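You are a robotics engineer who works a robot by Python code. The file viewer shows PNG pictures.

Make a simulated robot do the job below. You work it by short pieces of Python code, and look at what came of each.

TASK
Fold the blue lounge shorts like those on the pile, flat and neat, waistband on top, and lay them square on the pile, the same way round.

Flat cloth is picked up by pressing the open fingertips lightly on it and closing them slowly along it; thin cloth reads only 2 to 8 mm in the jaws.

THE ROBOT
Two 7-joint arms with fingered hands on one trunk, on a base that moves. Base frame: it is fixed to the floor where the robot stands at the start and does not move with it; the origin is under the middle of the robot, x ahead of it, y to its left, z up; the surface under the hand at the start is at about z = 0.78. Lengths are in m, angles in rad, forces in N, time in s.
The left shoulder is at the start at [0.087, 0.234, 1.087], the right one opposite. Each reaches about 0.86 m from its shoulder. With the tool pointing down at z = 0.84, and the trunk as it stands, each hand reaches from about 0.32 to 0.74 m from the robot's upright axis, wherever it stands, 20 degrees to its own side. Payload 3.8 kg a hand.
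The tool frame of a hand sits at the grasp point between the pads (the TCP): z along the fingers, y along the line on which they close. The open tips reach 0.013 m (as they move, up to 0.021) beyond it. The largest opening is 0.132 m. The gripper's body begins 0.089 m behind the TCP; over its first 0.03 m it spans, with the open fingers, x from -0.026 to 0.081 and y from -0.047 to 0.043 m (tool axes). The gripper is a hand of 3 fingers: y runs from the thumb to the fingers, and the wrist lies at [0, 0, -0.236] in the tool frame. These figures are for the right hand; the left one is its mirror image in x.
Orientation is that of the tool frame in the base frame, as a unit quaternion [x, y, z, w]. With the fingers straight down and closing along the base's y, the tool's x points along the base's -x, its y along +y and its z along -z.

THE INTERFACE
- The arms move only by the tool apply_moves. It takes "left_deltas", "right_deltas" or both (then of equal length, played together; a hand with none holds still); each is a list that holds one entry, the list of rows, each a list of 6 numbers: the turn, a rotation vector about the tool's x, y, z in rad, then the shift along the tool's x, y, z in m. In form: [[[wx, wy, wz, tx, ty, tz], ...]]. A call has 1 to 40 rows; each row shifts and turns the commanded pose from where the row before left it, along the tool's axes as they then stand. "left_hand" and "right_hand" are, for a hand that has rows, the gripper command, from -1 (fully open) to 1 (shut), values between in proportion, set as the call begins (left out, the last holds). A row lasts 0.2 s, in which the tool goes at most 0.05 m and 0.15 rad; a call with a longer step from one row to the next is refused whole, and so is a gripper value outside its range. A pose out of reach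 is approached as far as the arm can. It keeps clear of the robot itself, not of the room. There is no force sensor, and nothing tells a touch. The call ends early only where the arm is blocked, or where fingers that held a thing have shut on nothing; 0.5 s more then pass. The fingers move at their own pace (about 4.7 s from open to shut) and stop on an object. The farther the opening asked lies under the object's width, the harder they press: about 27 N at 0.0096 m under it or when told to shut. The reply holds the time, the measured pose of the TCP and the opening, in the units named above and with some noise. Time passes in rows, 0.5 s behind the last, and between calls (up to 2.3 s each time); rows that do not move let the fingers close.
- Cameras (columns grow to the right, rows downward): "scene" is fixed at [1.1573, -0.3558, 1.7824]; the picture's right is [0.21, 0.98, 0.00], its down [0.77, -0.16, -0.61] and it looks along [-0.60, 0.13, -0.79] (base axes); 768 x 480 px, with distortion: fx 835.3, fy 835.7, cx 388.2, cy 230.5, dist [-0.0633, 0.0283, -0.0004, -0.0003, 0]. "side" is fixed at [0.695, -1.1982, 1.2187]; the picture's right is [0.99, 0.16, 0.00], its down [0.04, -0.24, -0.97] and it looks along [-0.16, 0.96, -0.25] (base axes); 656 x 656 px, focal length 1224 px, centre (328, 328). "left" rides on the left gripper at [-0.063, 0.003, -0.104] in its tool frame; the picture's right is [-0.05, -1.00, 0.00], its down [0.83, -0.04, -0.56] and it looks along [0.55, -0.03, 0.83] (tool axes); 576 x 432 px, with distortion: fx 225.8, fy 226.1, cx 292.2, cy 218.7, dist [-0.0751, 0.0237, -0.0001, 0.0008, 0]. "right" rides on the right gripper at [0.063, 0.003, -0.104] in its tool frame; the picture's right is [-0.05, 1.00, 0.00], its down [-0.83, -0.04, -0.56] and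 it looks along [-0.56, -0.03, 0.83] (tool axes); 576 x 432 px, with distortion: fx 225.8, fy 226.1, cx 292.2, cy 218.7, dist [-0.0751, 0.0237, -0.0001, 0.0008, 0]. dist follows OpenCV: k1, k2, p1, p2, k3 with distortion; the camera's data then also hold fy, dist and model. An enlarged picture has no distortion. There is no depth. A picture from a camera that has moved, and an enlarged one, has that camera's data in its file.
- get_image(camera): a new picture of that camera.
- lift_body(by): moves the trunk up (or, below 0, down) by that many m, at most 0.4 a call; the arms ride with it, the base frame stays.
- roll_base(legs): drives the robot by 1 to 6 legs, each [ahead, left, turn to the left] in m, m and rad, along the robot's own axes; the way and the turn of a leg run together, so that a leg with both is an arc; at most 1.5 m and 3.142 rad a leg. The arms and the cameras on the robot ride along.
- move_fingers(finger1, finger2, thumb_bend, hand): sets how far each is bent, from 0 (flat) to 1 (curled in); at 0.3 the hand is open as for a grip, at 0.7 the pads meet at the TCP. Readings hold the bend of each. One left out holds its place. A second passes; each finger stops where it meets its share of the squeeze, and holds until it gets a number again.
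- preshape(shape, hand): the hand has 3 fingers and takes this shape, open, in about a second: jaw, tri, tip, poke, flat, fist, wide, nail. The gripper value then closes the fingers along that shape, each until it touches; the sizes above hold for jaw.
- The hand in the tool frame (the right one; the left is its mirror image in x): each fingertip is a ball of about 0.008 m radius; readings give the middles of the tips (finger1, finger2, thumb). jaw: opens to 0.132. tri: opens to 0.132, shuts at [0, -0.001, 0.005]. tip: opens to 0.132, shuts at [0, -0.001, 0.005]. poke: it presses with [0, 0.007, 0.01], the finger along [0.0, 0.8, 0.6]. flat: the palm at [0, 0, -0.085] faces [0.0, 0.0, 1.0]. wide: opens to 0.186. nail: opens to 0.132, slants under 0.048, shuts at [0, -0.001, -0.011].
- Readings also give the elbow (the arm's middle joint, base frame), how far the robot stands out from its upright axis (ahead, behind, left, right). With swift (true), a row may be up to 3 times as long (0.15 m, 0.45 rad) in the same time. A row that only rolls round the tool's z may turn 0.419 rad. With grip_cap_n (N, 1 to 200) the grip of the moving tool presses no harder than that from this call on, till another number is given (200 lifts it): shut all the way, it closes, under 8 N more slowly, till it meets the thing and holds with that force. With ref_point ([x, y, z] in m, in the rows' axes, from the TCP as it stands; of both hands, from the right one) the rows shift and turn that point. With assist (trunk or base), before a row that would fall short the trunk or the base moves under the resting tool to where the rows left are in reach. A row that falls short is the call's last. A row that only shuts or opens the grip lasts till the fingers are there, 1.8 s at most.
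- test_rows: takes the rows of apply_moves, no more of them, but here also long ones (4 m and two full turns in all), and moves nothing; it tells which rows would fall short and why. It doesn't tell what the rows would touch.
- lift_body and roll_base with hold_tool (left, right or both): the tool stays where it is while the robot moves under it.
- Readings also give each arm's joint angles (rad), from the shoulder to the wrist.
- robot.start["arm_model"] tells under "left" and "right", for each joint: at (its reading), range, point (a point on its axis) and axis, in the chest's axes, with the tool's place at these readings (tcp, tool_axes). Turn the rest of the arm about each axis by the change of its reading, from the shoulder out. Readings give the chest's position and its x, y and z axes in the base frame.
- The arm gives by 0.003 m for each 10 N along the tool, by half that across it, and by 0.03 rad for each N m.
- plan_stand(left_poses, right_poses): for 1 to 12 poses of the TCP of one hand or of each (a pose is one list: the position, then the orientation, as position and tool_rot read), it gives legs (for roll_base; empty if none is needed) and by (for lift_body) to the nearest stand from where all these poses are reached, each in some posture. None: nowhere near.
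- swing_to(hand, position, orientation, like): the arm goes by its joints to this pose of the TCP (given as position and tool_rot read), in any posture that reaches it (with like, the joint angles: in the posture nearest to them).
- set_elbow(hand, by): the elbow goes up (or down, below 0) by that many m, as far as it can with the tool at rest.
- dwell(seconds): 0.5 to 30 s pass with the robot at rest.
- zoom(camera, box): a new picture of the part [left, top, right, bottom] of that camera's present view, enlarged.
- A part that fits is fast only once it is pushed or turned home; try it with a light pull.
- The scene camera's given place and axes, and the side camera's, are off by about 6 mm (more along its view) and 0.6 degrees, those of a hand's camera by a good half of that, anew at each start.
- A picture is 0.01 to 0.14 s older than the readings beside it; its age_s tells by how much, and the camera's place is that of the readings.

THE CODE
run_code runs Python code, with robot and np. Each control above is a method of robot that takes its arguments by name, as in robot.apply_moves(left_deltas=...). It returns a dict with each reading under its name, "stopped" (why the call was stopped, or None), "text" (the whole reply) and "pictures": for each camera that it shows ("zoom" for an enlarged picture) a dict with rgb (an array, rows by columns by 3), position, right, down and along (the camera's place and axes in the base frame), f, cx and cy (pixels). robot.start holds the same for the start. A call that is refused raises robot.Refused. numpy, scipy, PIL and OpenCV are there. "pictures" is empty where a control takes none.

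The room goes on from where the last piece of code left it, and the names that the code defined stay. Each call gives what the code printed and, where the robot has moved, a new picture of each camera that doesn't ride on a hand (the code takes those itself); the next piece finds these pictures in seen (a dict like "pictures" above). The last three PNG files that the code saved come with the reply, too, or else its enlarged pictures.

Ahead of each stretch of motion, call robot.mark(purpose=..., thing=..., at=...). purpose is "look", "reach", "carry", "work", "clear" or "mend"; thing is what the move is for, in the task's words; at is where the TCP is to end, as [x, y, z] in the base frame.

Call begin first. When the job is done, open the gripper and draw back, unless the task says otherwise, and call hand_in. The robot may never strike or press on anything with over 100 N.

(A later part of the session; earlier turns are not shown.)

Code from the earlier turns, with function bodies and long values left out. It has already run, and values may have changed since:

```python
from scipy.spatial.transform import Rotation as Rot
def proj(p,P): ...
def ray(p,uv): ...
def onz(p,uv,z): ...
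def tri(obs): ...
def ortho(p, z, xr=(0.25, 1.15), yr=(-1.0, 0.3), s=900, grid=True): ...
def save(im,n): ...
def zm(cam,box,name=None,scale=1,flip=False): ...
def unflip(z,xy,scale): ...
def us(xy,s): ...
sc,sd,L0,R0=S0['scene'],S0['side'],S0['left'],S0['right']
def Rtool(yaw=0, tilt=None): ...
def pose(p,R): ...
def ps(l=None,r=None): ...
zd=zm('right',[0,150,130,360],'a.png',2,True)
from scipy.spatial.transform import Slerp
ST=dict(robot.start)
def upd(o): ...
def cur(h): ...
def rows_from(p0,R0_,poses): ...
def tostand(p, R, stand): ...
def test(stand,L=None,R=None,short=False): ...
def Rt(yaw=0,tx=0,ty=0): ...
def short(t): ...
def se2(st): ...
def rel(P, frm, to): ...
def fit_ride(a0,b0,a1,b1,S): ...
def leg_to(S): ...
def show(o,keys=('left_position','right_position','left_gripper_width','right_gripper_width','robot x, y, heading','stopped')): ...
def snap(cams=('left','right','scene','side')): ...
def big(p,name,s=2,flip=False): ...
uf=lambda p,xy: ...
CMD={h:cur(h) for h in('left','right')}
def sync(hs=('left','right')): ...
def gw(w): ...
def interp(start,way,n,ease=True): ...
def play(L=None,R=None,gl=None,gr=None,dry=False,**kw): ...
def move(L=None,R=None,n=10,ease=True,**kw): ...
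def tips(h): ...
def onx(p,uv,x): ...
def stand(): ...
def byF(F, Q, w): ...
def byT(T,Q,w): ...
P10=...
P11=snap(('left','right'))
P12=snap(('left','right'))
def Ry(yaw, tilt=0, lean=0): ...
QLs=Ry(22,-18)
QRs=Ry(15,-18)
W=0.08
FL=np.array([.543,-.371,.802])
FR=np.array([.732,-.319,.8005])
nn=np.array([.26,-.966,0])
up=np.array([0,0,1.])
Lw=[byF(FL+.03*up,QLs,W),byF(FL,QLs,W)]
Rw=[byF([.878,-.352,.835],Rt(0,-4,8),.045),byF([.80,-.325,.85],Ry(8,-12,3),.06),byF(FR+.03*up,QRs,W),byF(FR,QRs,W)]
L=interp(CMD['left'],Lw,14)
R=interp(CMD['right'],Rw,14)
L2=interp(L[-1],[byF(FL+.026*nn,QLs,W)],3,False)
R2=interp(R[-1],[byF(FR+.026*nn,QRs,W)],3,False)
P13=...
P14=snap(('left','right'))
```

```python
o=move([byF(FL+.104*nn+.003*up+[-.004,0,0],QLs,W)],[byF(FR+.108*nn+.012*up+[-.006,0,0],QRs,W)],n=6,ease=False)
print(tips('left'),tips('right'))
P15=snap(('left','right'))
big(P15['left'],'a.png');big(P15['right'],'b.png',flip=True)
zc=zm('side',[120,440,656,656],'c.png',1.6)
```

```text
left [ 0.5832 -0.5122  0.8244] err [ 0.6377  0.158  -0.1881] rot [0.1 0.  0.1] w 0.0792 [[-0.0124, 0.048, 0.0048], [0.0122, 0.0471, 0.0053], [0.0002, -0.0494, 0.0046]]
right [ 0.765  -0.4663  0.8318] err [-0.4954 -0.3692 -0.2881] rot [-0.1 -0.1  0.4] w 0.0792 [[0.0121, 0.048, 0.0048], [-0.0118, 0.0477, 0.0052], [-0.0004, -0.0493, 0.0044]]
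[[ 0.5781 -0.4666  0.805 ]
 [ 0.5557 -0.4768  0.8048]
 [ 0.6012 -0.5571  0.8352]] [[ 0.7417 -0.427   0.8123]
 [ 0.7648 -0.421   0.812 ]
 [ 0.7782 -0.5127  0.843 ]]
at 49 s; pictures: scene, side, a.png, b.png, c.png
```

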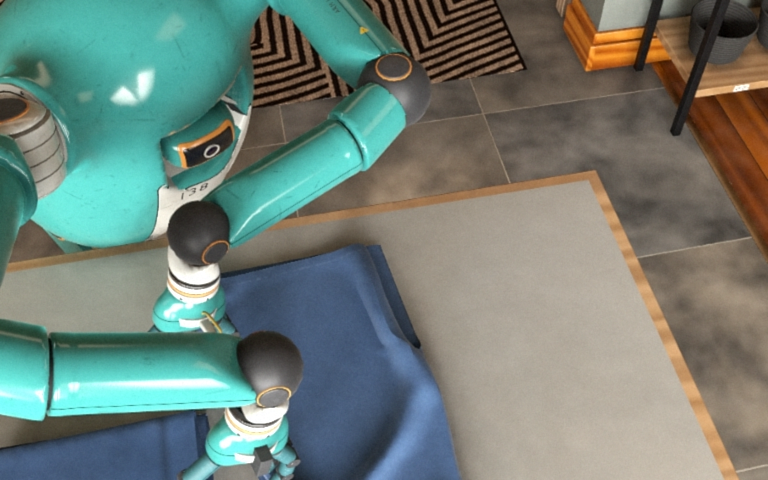

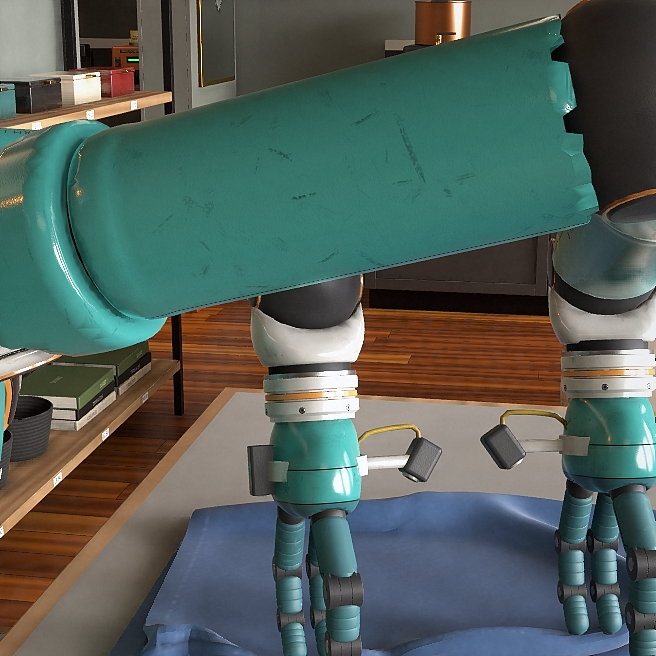

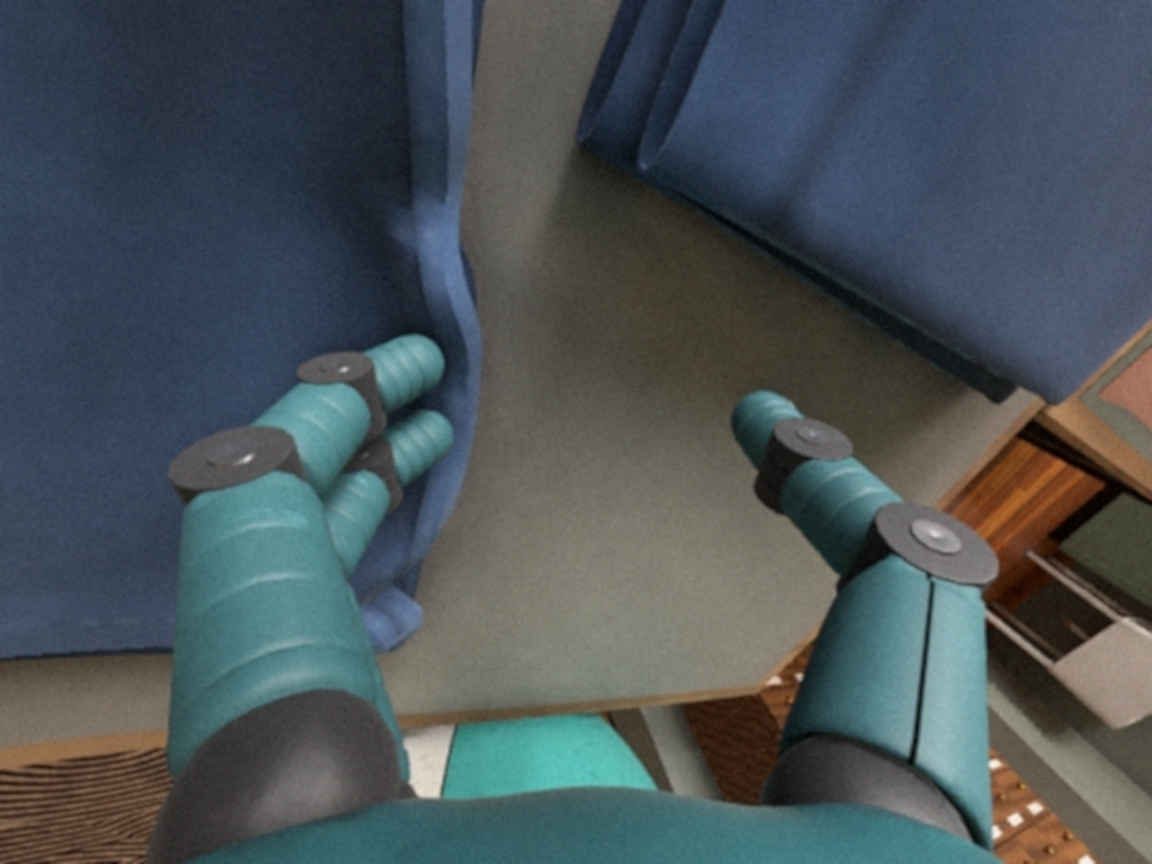

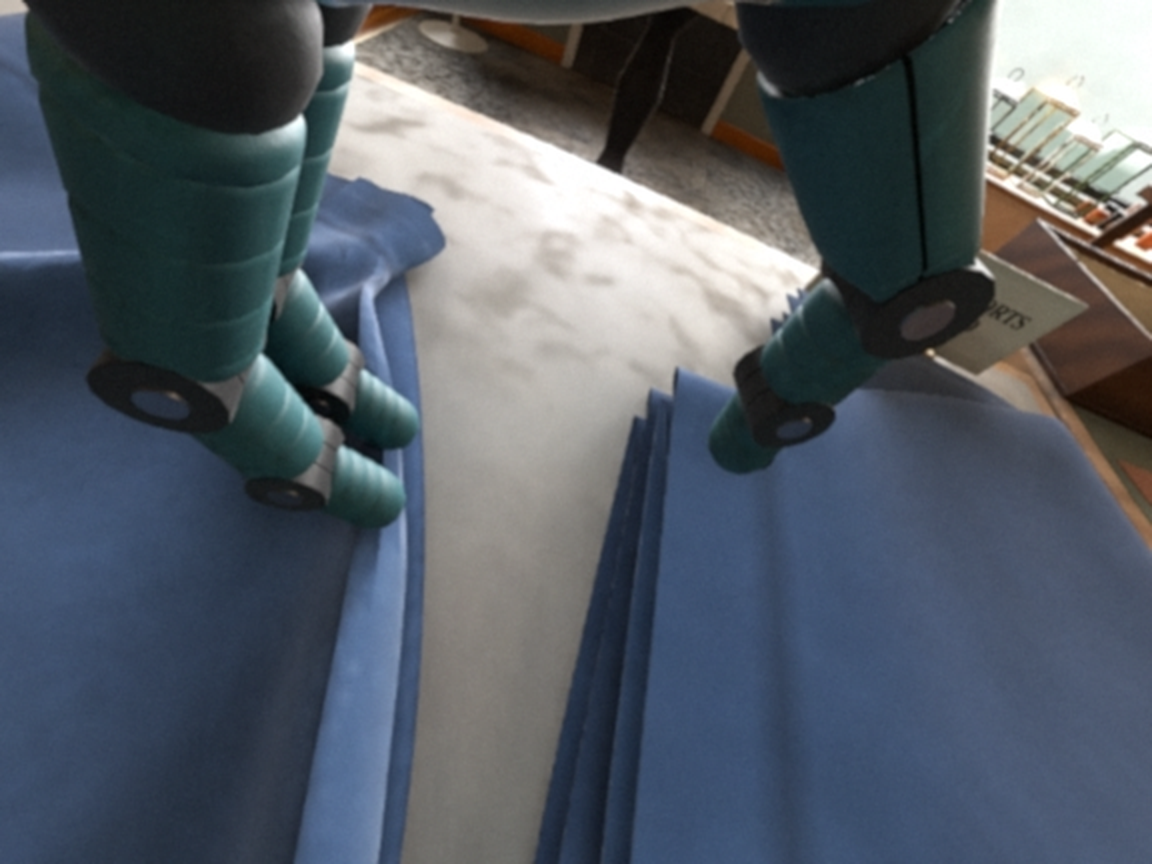

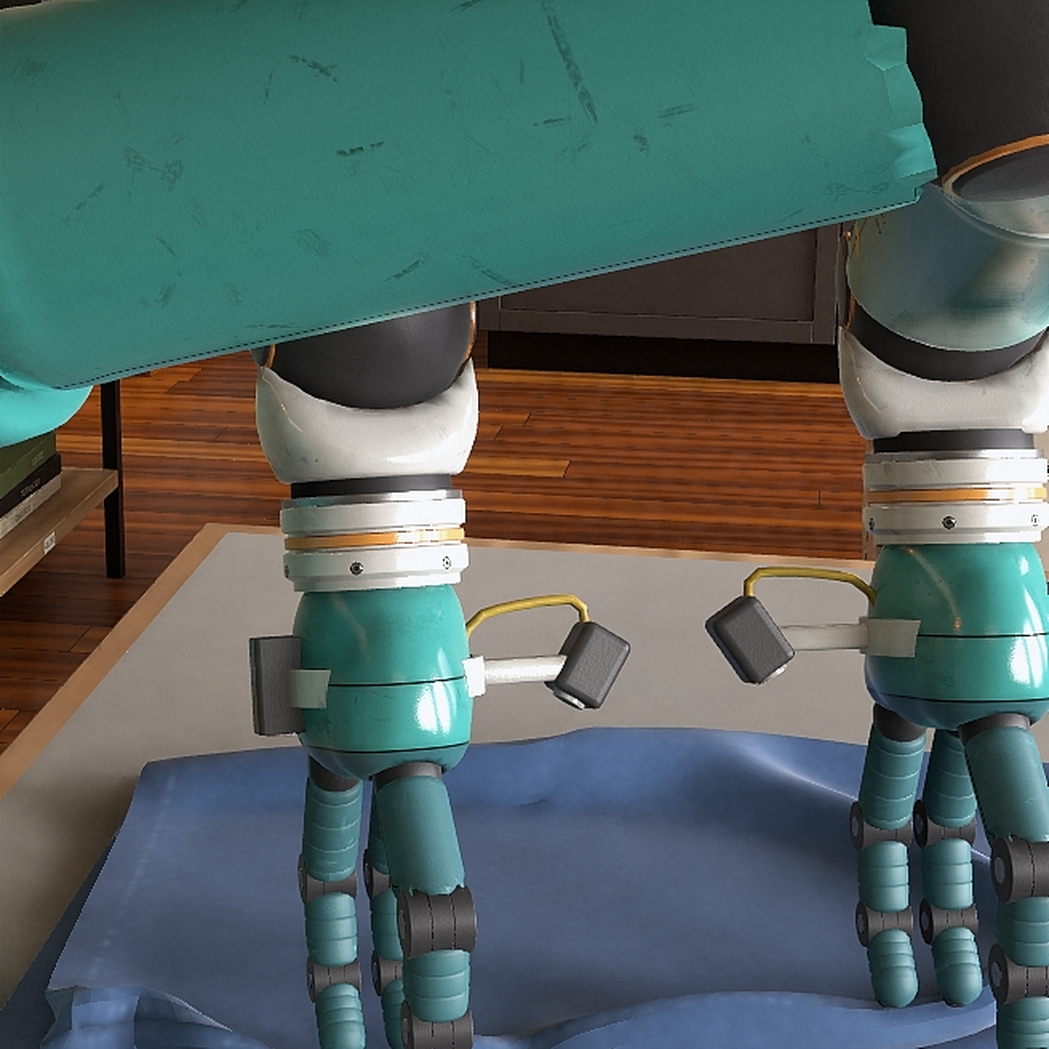

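```python
Lw=[byF(FL+.118*nn+.004*up+[-.005,0,0],QLs,W),byF(FL+.125*nn+.04*up,QLs,W)]
Rw=[byF(FR+.125*nn+.008*up+[-.008,0,0],QRs,W),byF(FR+.132*nn+.045*up,QRs,W)]
L=interp(CMD['left'],Lw[:1],3,False);L+=interp(L[-1],Lw[1:],2,False)
R=interp(CMD['right'],Rw[:1],3,False);R+=interp(R[-1],Rw[1:],2,False)
L+=interp(L[-1],[([.60,-.36,.93],Ry(55,-5)),([.61,-.24,.95],Ry(90))],12)
R+=interp(R[-1],[([.76,-.52,.93],Ry(50,-5)),([.66,-.48,.95],Ry(90))],12)
if play(L,R,dry=True):
    o=play(L,R)
    P16=snap(('left','right'))
    big(P16['left'],'a.png');big(P16['right'],'b.png')
    save(ortho(P16['right'],0.795,xr=(0.38,0.98),yr=(-0.6,-0.1),s=1600),'c.png')
```

```text
every row is in reach
left [ 0.6098 -0.2404  0.9492] err [-0.2 -0.4 -0.8] rot [-0.2 -0.1  0.2] w 0.0792 [[-0.0124, 0.048, 0.0048], [0.0122, 0.0471, 0.0053], [0.0002, -0.0494, 0.0046]]
right [ 0.6592 -0.4804  0.95  ] err [-0.8 -0.4  0. ] rot [-0.1  0.1 -0.1] w 0.0792 [[0.0121, 0.048, 0.0048], [-0.0118, 0.0477, 0.0052], [-0.0004, -0.0493, 0.0044]]
at 53 s; pictures: scene, side, a.png, b.png, c.png
```

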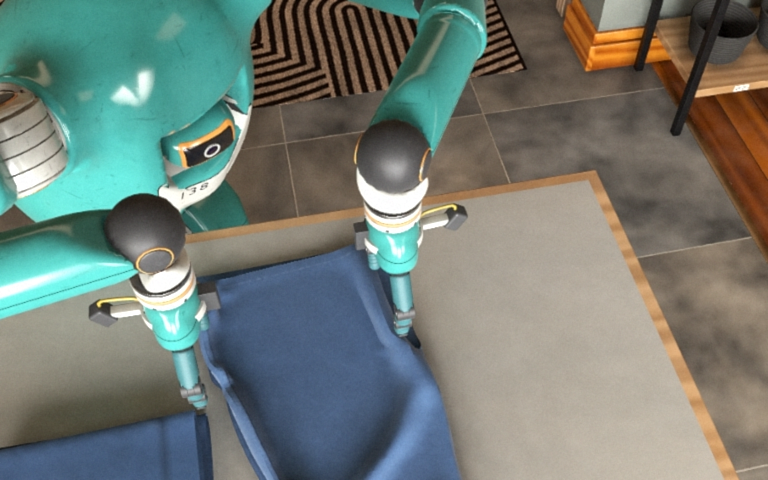

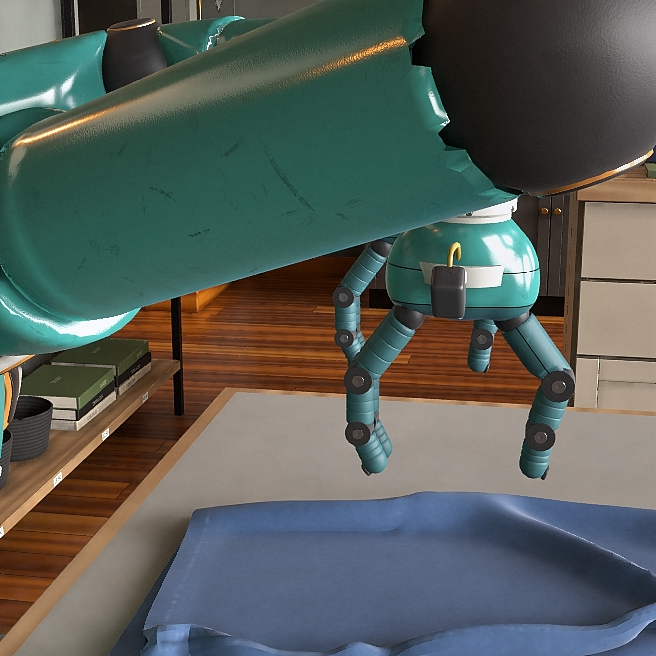

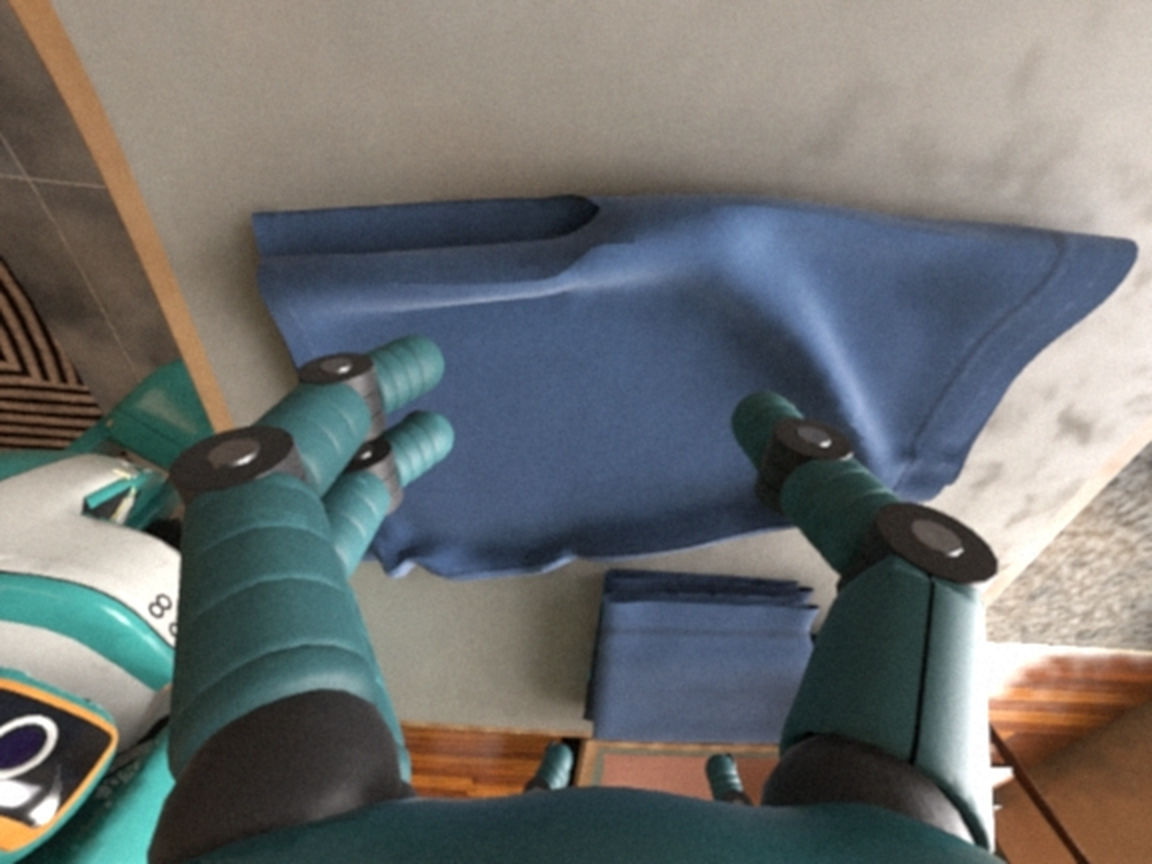

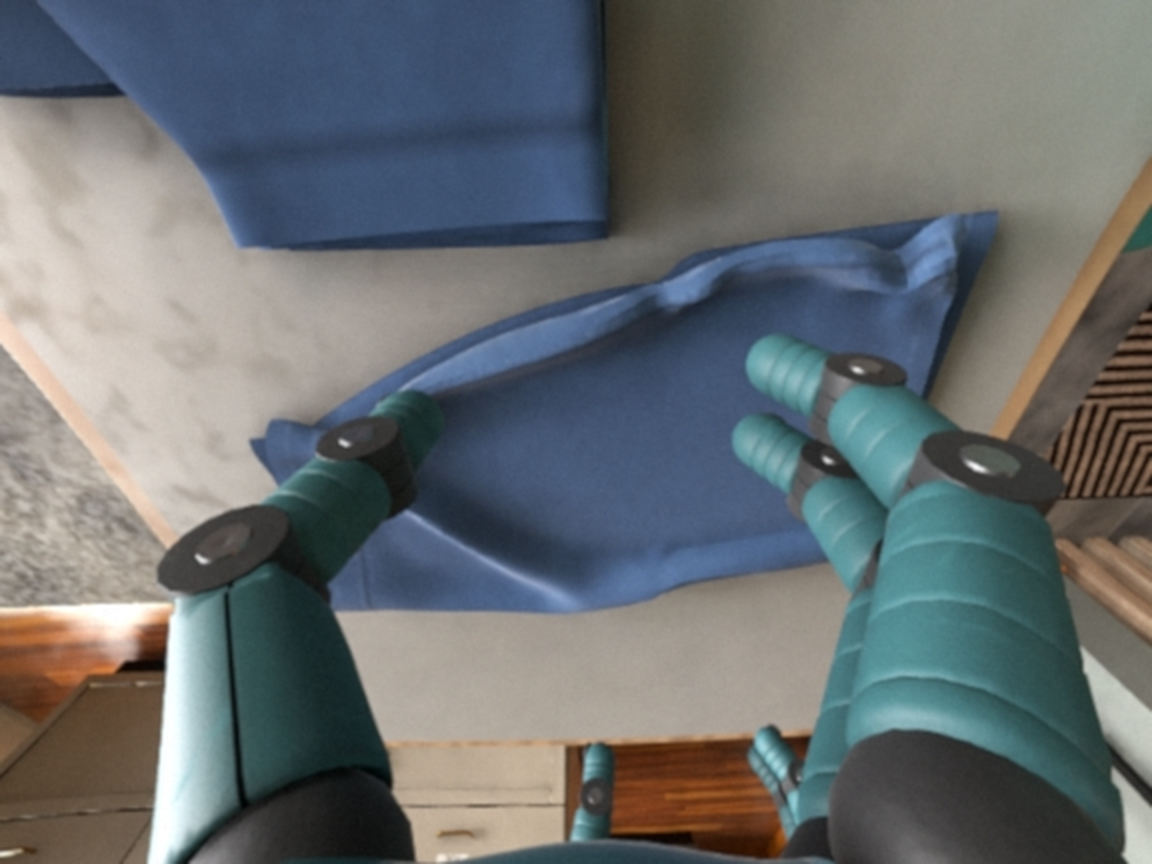

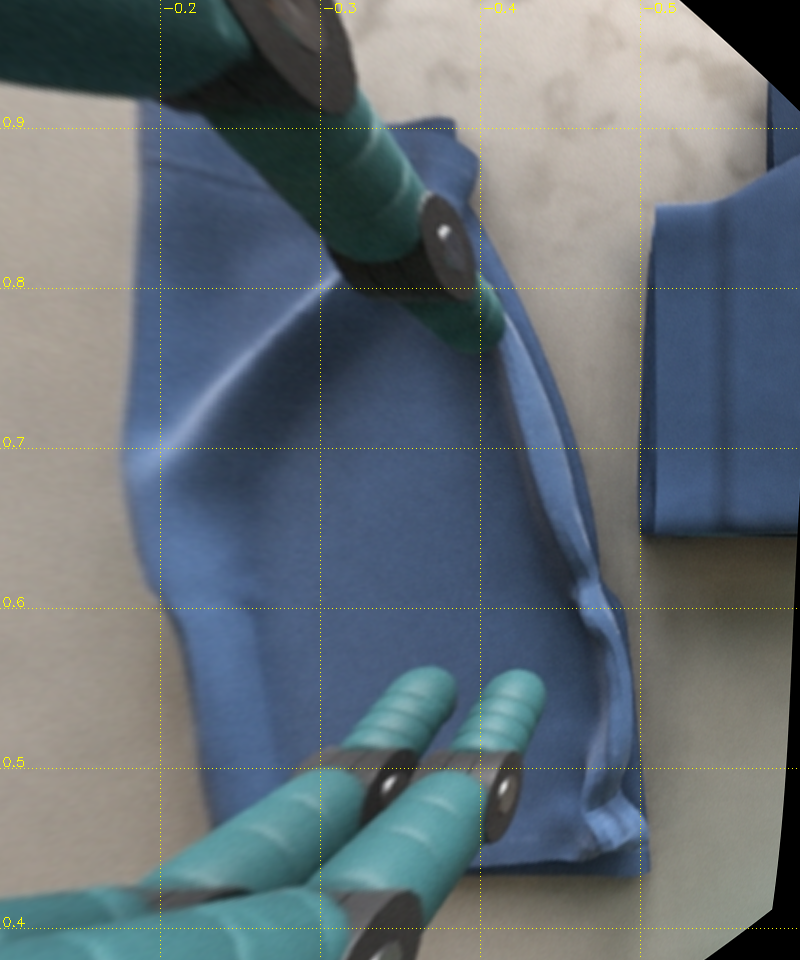

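```python
za=zm('left',[110,80,400,200],'a.png',2)
zb=zm('right',[280,90,520,200],'b.png',2)
zc=zm('left',[270,270,430,390],'c.png',1.8)
```

```text
at 53 s; pictures: a.png, b.png, c.png
```

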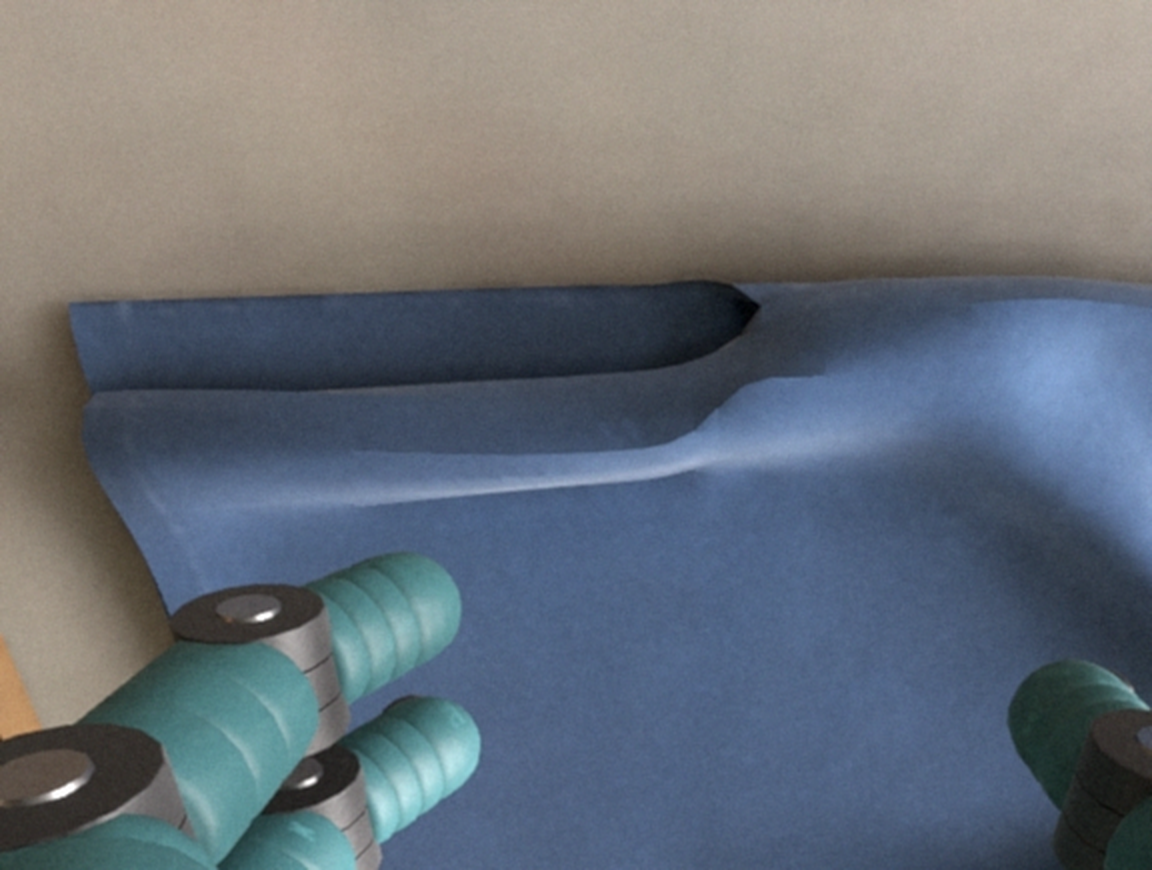

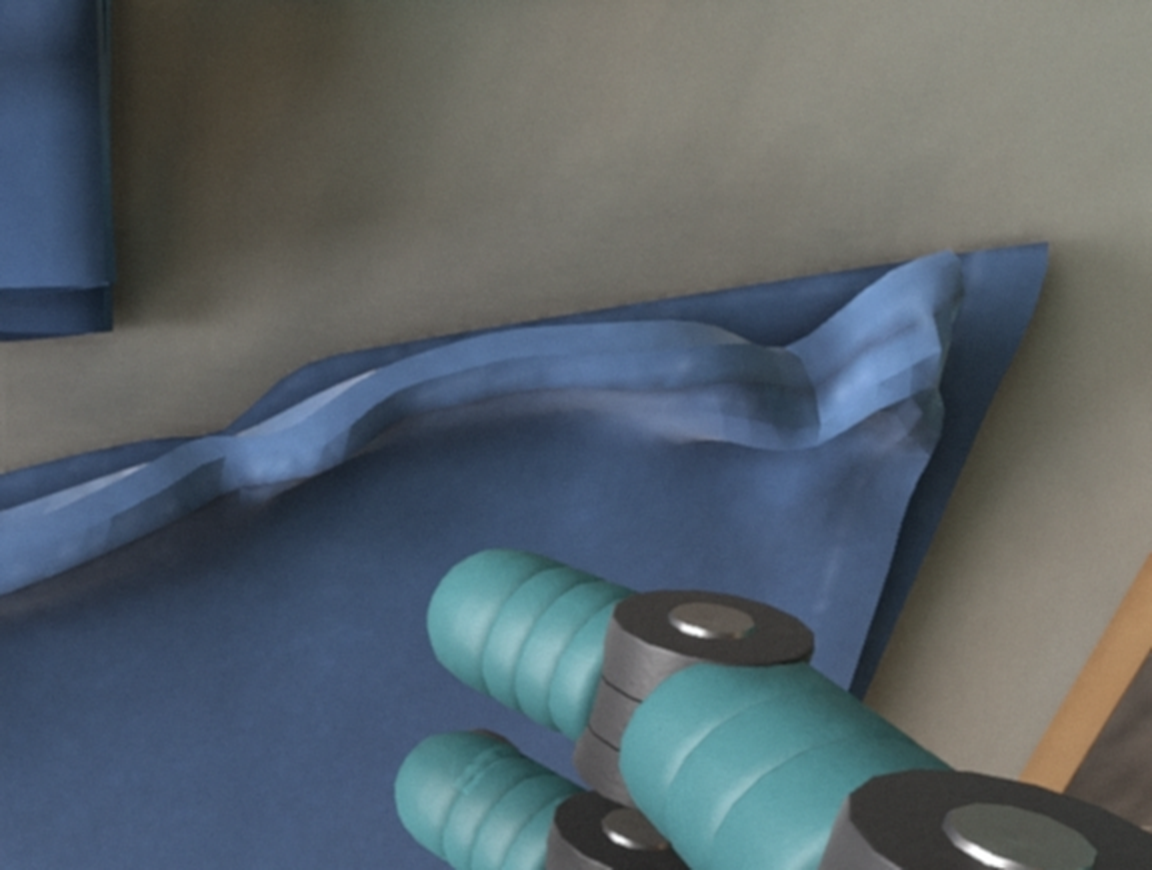

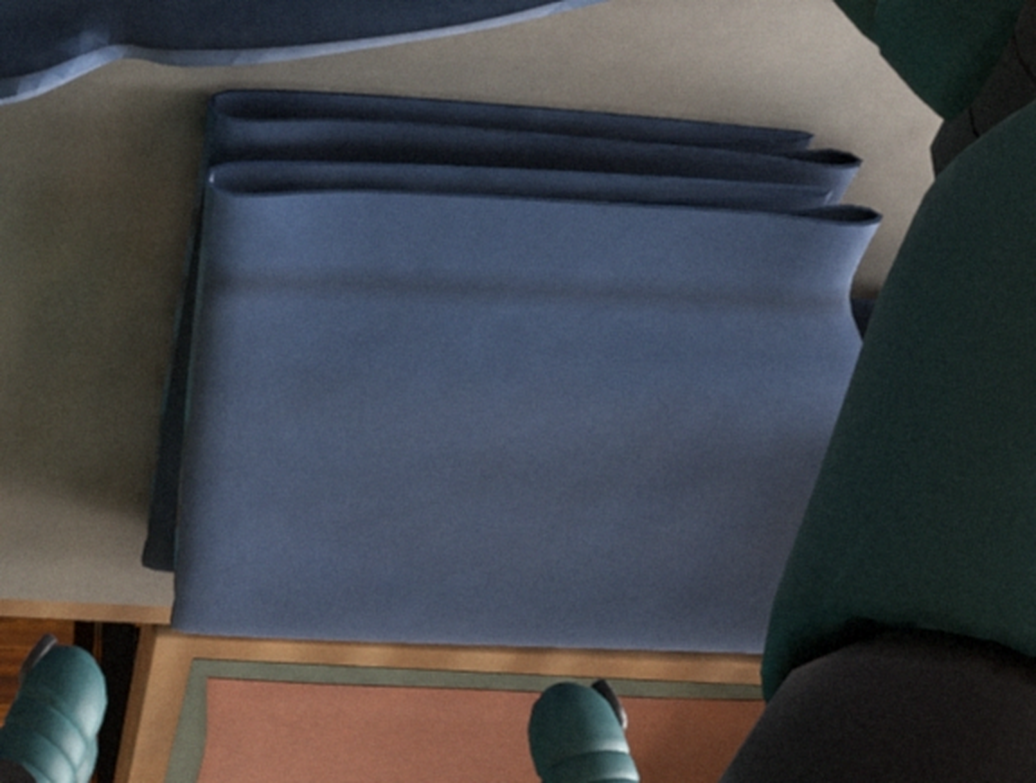

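```python
zp=zc
h2=lambda xy: us(xy,2)
print('top wb near',tri([(zp,us((210,183),1.8)),(P16['right'],h2((606,222))),(P15['left'],h2((643,168))),(P12['left'],h2((828,237)))]))
print('low wb near',tri([(zp,us((210,98),1.8)),(P15['left'],h2((580,143))),(P12['left'],h2((779,220))),(P16['right'],h2((608,237)))]))
print('top wb far',tri([(zp,us((882,213),1.8)),(P16['right'],h2((238,247))),(P15['right'],uf(P15['right'],(676,369))),(P10['right'],uf(P10['right'],(849,376))),(P11['right'],uf(P11['right'],(919,471)))]))
print('top fold near',tri([(zp,us((173,628),1.8)),(zd,unflip(zd,(714,440),2)),(P15['left'],h2((1052,403))),(P14['left'],h2((1083,412)))]))
print('low fold near',tri([(zp,us((143,566),1.8)),(zd,unflip(zd,(677,486),2)),(P15['left'],h2((1005,400))),(P14['left'],h2((1033,407)))]))
print('top hem outer',tri([(P10['right'],uf(P10['right'],(958,220))),(P11['right'],uf(P11['right'],(1016,226))),(P12['right'],uf(P12['right'],(1065,280))),(R0,h2((469,668)))]))
print('top hem outer 2',tri([(P10['right'],uf(P10['right'],(948,232))),(P11['right'],uf(P11['right'],(1010,249))),(P12['right'],uf(P12['right'],(1070,309)))]))
print('sign top left',tri([(P10['right'],uf(P10['right'],(1092,52))),(P13['right'],uf(P13['right'],(1001,227))),(zd,unflip(zd,(211,6),2))]))
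print('sign top right',tri([(P14['right'],uf(P14['right'],(1150,313))),(P15['right'],uf(P15['right'],(1088,309)))]))
print('sign low left',tri([(P10['right'],uf(P10['right'],(958,216))),(P11['right'],uf(P11['right'],(1010,214))),(P12['right'],uf(P12['right'],(1049,262)))]))
for z in (0.81,0.82,0.83): print(z,onz(P15['right'],uf(P15['right'],(1062,418)),z),onz(P14['right'],uf(P14['right'],(1125,430)),z))
save(ortho(P16['left'],0.80,xr=(0.38,1.0),yr=(-0.9,-0.1),s=1300),'a.png')
save(ortho(P15['right'],0.82,xr=(0.6,1.1),yr=(-0.95,-0.35),s=1500),'b.png')
```

```text
top wb near (array([ 0.6443, -0.5086,  0.8075]), [0.002315633145694514, 0.003011674265135881, 0.0018574777104544708, 0.001138600205890152])
low wb near (array([ 0.6439, -0.4976,  0.7869]), [0.0018914357202965658, 0.0019775513626168204, 0.0010885431911469784, 0.002026583996538517])
top wb far (array([ 0.837 , -0.5105,  0.8099]), [0.0009731275659145672, 0.0028538107042461475, 0.0022729307098728305, 0.0012800881760673807, 0.0013153227069665912])
top fold near (array([ 0.6521, -0.7896,  0.8085]), [0.002337782171297496, 0.0038808401087557912, 0.00327122402035793, 0.0009380218467930144])
low fold near (array([ 0.6415, -0.7794,  0.7913]), [0.004071353104826562, 0.0019619597764550093, 0.002328427355263037, 0.001065091977907658])
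top hem outer (array([ 0.9525, -0.5919,  0.8053]), [0.002057506309773659, 0.0015357622800435255, 0.0008663177321572259, 0.0032259093608356174])
top hem outer 2 (array([ 0.9319, -0.5751,  0.8113]), [0.0005576403697819598, 0.00032679551252070595, 0.0004496928573867985])
sign top left (array([ 0.9895, -0.6153,  0.8607]), [0.0016883669269845488, 0.0022030418335238335, 0.0037077006409465107])
sign top right (array([ 1.0008, -0.7867,  0.8597]), [0.0012680592810220684, 0.0012680592810218989])
sign low left (array([ 0.9666, -0.5986,  0.8021]), [0.0007120282123436324, 0.0007290504286355197, 0.0006432494307661197])
0.81 [ 0.9468 -0.8049  0.81  ] [ 0.9456 -0.8103  0.81  ]
0.82 [ 0.9258 -0.7752  0.82  ] [ 0.9226 -0.7742  0.82  ]
0.83 [ 0.9048 -0.7454  0.83  ] [ 0.8997 -0.7381  0.83  ]
at 53 s; pictures: a.png, b.png
```

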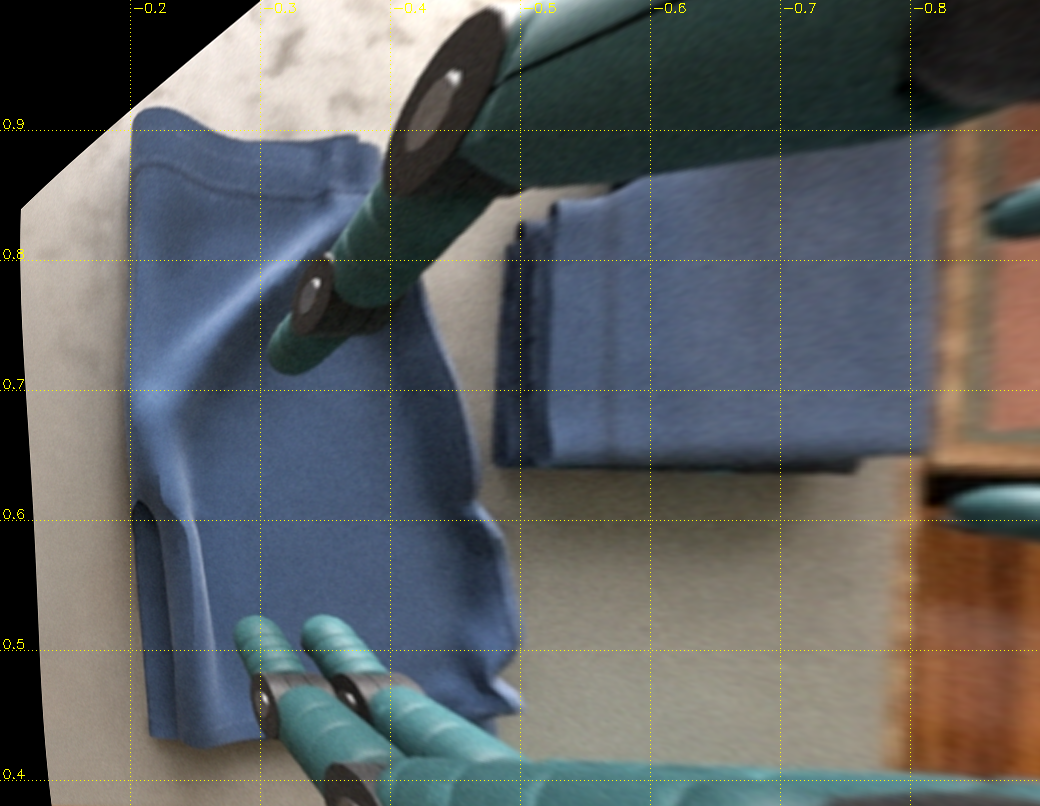

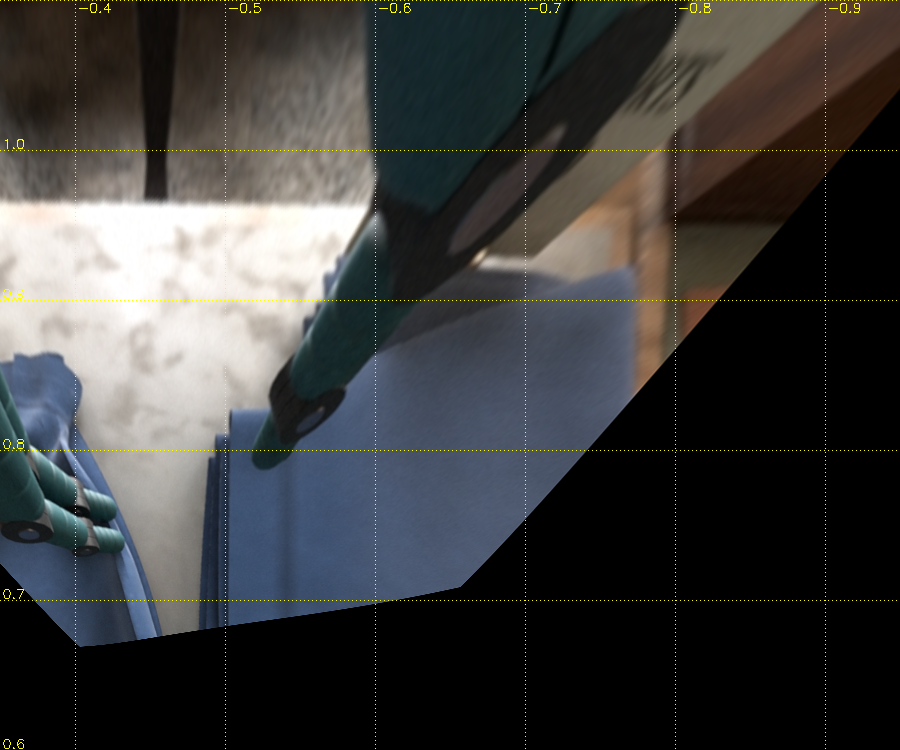

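```python
P16b=snap(('scene',))
print(ST['time_s'],ST['left_position'],ST['right_position'],stand())
Sa=stand()
def lay(yawR,t0,t1,lean):
    Y=[(-.48,1.10,t0),(-.575,1.0,t0+(t1-t0)*.35),(-.68,.91,t0+(t1-t0)*.7),(-.77,.835,t1)]
    L=[([.688,y,z],Rt(90,t,-lean)) for y,z,t in Y]; R=[([.873,y,z],Rt(yawR+90,t,-lean)) for y,z,t in Y]
    return L,R
for yawR in (0,180):
    gL=[([.635,-.22,.86],Rt(0)),([.635,-.19,.80],Rt(0)),([.635,-.19,1.0],Rt(0))]
    gR=[([.635,-.40,.86],Rt(yawR)),([.635,-.375,.80],Rt(yawR)),([.635,-.375,1.0],Rt(yawR))]
    print('grasp',yawR,short(test(None,gL,gR)))
    for Sp in [(0.18,-0.70,25),(0.18,-0.72,32),(0.18,-0.76,35),(0.18,-0.78,40)]:
        for t0,t1,lean in [(30,10,0),(30,10,8)]:
            L,R=lay(yawR,t0,t1,lean)
            L=rel(L,Sp,Sa);R=rel(R,Sp,Sa)
            mid=lambda a,b:((np.array(a[0])+np.array(b[0]))/2,Slerp([0,1],Rot.concatenate([a[1],b[1]]))(0.5))
            print('  ',Sp,t0,t1,lean,short(test(None,gL+[mid(gL[-1],L[0])]+L,gR+[mid(gR[-1],R[0])]+R))[:330].replace('would fall short','WFS').replace('with assist the robot looks for a place from which the rows are in reach',''))
```

```text
52.7 [0.6098, -0.2404, 0.9492] [0.6592, -0.4804, 0.95] (0.202, -0.5382, np.float64(44.461524902151886))
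grasp 0 right hand would fall short: row 1, 2, 3 (row 1: joint 3, 7 at its end (1 is at the shoulder); short by 0.029 m and 0.367 rad; another posture of the arm reaches the last pose; with assist the robot looks for a place from which th
   (0.18, -0.7, 25) 30 10 0 left hand WFS: row 8 (row 8: joint 2 at its end (1 is at the shoulder); short by 0.052 m and 0.052 rad; no clear posture reaches the last pose from here; it does with the base 0.0 m ahead and -0.1 to the left; with as | right hand WFS: row 1, 2, 3, 4, 5 (row 1: joint 3, 7 at its end (1 is at the shoulde
   (0.18, -0.7, 25) 30 10 8 right hand WFS: row 1, 2, 3, 4 (row 1: joint 3, 7 at its end (1 is at the shoulder); short by 0.029 m and 0.367 rad; another posture of the arm reaches the last pose; with assist the robot looks for a place from which
   (0.18, -0.72, 32) 30 10 0 left hand WFS: row 8 (row 8: joint 2 at its end (1 is at the shoulder); short by 0.107 m and 0.087 rad; no clear posture reaches the last pose from here; it does with the base 0.0 m ahead and -0.2 to the left; with as | right hand WFS: row 1, 2, 3, 4 (row 1: joint 3, 7 at its end (1 is at the shoulder);
   (0.18, -0.72, 32) 30 10 8 left hand WFS: row 8 (row 8: joint 2 at its end (1 is at the shoulder); short by 0.018 m and 0.017 rad; no clear posture reaches the last pose from here; it does with the base 0.071 m ahead and -0.071 to the left and  | right hand WFS: row 1, 2, 3, 4 (row 1: joint 3, 7 at its end (1 is at the shoulder);
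   (0.18, -0.76, 35) 30 10 0 left hand WFS: row 8 (row 8: joint 2 at its end (1 is at the shoulder); short by 0.077 m and 0.07 rad; no clear posture reaches the last pose from here; it does with the base 0.0 m ahead and -0.2 to the left; with ass | right hand WFS: row 1, 2, 3, 4 (row 1: joint 3, 7 at its end (1 is at the shoulder);
   (0.18, -0.76, 35) 30 10 8 right hand WFS: row 1, 2, 3, 4 (row 1: joint 3, 7 at its end (1 is at the shoulder); short by 0.029 m and 0.367 rad; another posture of the arm reaches the last pose; with assist the robot looks for a place from which
   (0.18, -0.78, 40) 30 10 0 left hand WFS: row 5, 7, 8 (row 5: the arm is stretched; short by 0.007 m and 0.087 rad; no clear posture reaches the last pose from here; it does with the base 0.071 m ahead and -0.071 to the left and the trunk moved | right hand WFS: row 1, 2, 3, 4 (row 1: joint 3, 7 at its end (1 is at the shoulder);
   (0.18, -0.78, 40) 30 10 8 left hand WFS: row 8 (row 8: joint 2 at its end (1 is at the shoulder); short by 0.011 m and 0.0 rad; no clear posture reaches the last pose from here; it does with the base 0.071 m ahead and -0.071 to the left; with  | right hand WFS: row 1, 2, 3, 4 (row 1: joint 3, 7 at its end (1 is at the shoulder);
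grasp 180 every row is in reach
   (0.18, -0.7, 25) 30 10 0 left hand WFS: row 8 (row 8: joint 2 at its end (1 is at the shoulder); short by 0.052 m and 0.052 rad; no clear posture reaches the last pose from here; it does with the base 0.0 m ahead and -0.1 to the left; with as | right hand WFS: row 5 (row 5: the arm is stretched; short by 0.004 m and 0.035 rad; 
   (0.18, -0.7, 25) 30 10 8 every row is in reach
   (0.18, -0.72, 32) 30 10 0 left hand WFS: row 8 (row 8: joint 2 at its end (1 is at the shoulder); short by 0.107 m and 0.087 rad; no clear posture reaches the last pose from here; it does with the base 0.0 m ahead and -0.2 to the left; with as
   (0.18, -0.72, 32) 30 10 8 left hand WFS: row 8 (row 8: joint 2 at its end (1 is at the shoulder); short by 0.018 m and 0.017 rad; no clear posture reaches the last pose from here; it does with the base 0.071 m ahead and -0.071 to the left and 
   (0.18, -0.76, 35) 30 10 0 left hand WFS: row 8 (row 8: joint 2 at its end (1 is at the shoulder); short by 0.077 m and 0.07 rad; no clear posture reaches the last pose from here; it does with the base 0.0 m ahead and -0.2 to the left; with ass
   (0.18, -0.76, 35) 30 10 8 every row is in reach
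   (0.18, -0.78, 40) 30 10 0 left hand WFS: row 5, 7, 8 (row 5: the arm is stretched; short by 0.007 m and 0.087 rad; no clear posture reaches the last pose from here; it does with the base 0.071 m ahead and -0.071 to the left and the trunk moved
   (0.18, -0.78, 40) 30 10 8 left hand WFS: row 8 (row 8: joint 2 at its end (1 is at the shoulder); short by 0.011 m and 0.0 rad; no clear posture reaches the last pose from here; it does with the base 0.071 m ahead and -0.071 to the left; with
at 53 s; pictures: scene, side
```

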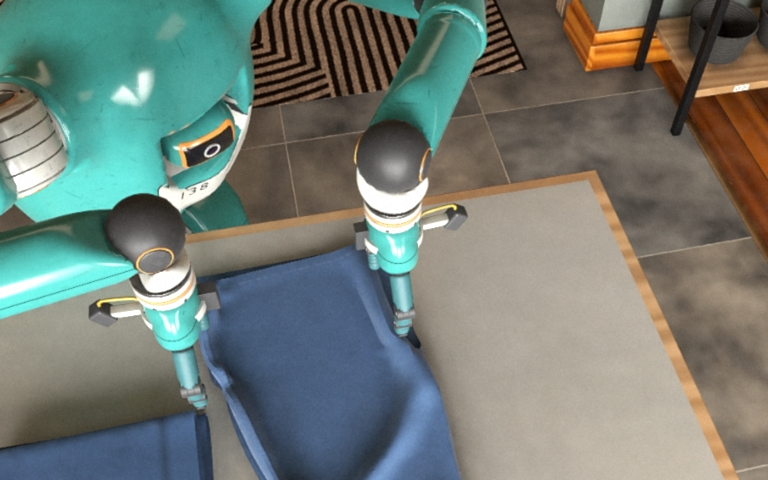

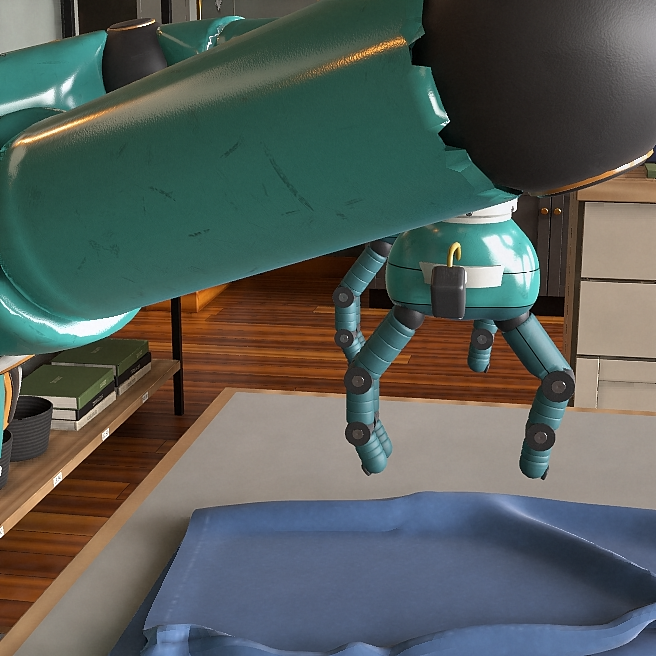

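```python
robot.mark(purpose='reach',thing='centre fold and side seams of the halved shorts, at crotch level',at=[0.635,-0.213,0.80])
QLg=Ry(0,-4); QRg=Ry(180,-3)
Lw=[byF([.632,-.184,.875],Ry(20,-3),.042),byF([.635,-.184,.835],QLg,.042)]
Rw=[([.645,-.44,.915],Ry(150,-2)),([.635,-.412,.875],QRg)]
if move(Lw,Rw,n=14,dry=True):
    o=move(Lw,Rw,n=14,gl=gw(.042),gr=gw(.06))
    print(tips('left'),tips('right'))
    P17=snap(('left','right'))
    big(P17['left'],'a.png');big(P17['right'],'b.png')
    zc=zm('scene',[330,280,490,420],'c.png',1.3)
```

```text
every row is in reach
left [ 0.6346 -0.2129  0.8408] err [-0.4    -0.3194 -1.2108] rot [-0.  -0.1 -0.1] w 0.0408 [[-0.012, 0.0278, 0.0046], [0.011, 0.0283, 0.0062], [-0.0001, -0.0295, 0.0041]]
right [ 0.6348 -0.4127  0.8752] err [-0.2 -0.7  0.2] rot [-0.1  0.2 -0.1] w 0.0598 [[0.0115, 0.0379, 0.0055], [-0.0122, 0.0384, 0.0052], [-0.0005, -0.0391, 0.0042]]
[[ 0.6467 -0.1855  0.8343]
 [ 0.6237 -0.1851  0.8326]
 [ 0.6346 -0.2426  0.8388]] [[ 0.6462 -0.4503  0.8678]
 [ 0.6225 -0.4508  0.8681]
 [ 0.6344 -0.3734  0.873 ]]
at 56 s; pictures: scene, side, a.png, b.png, c.png
```

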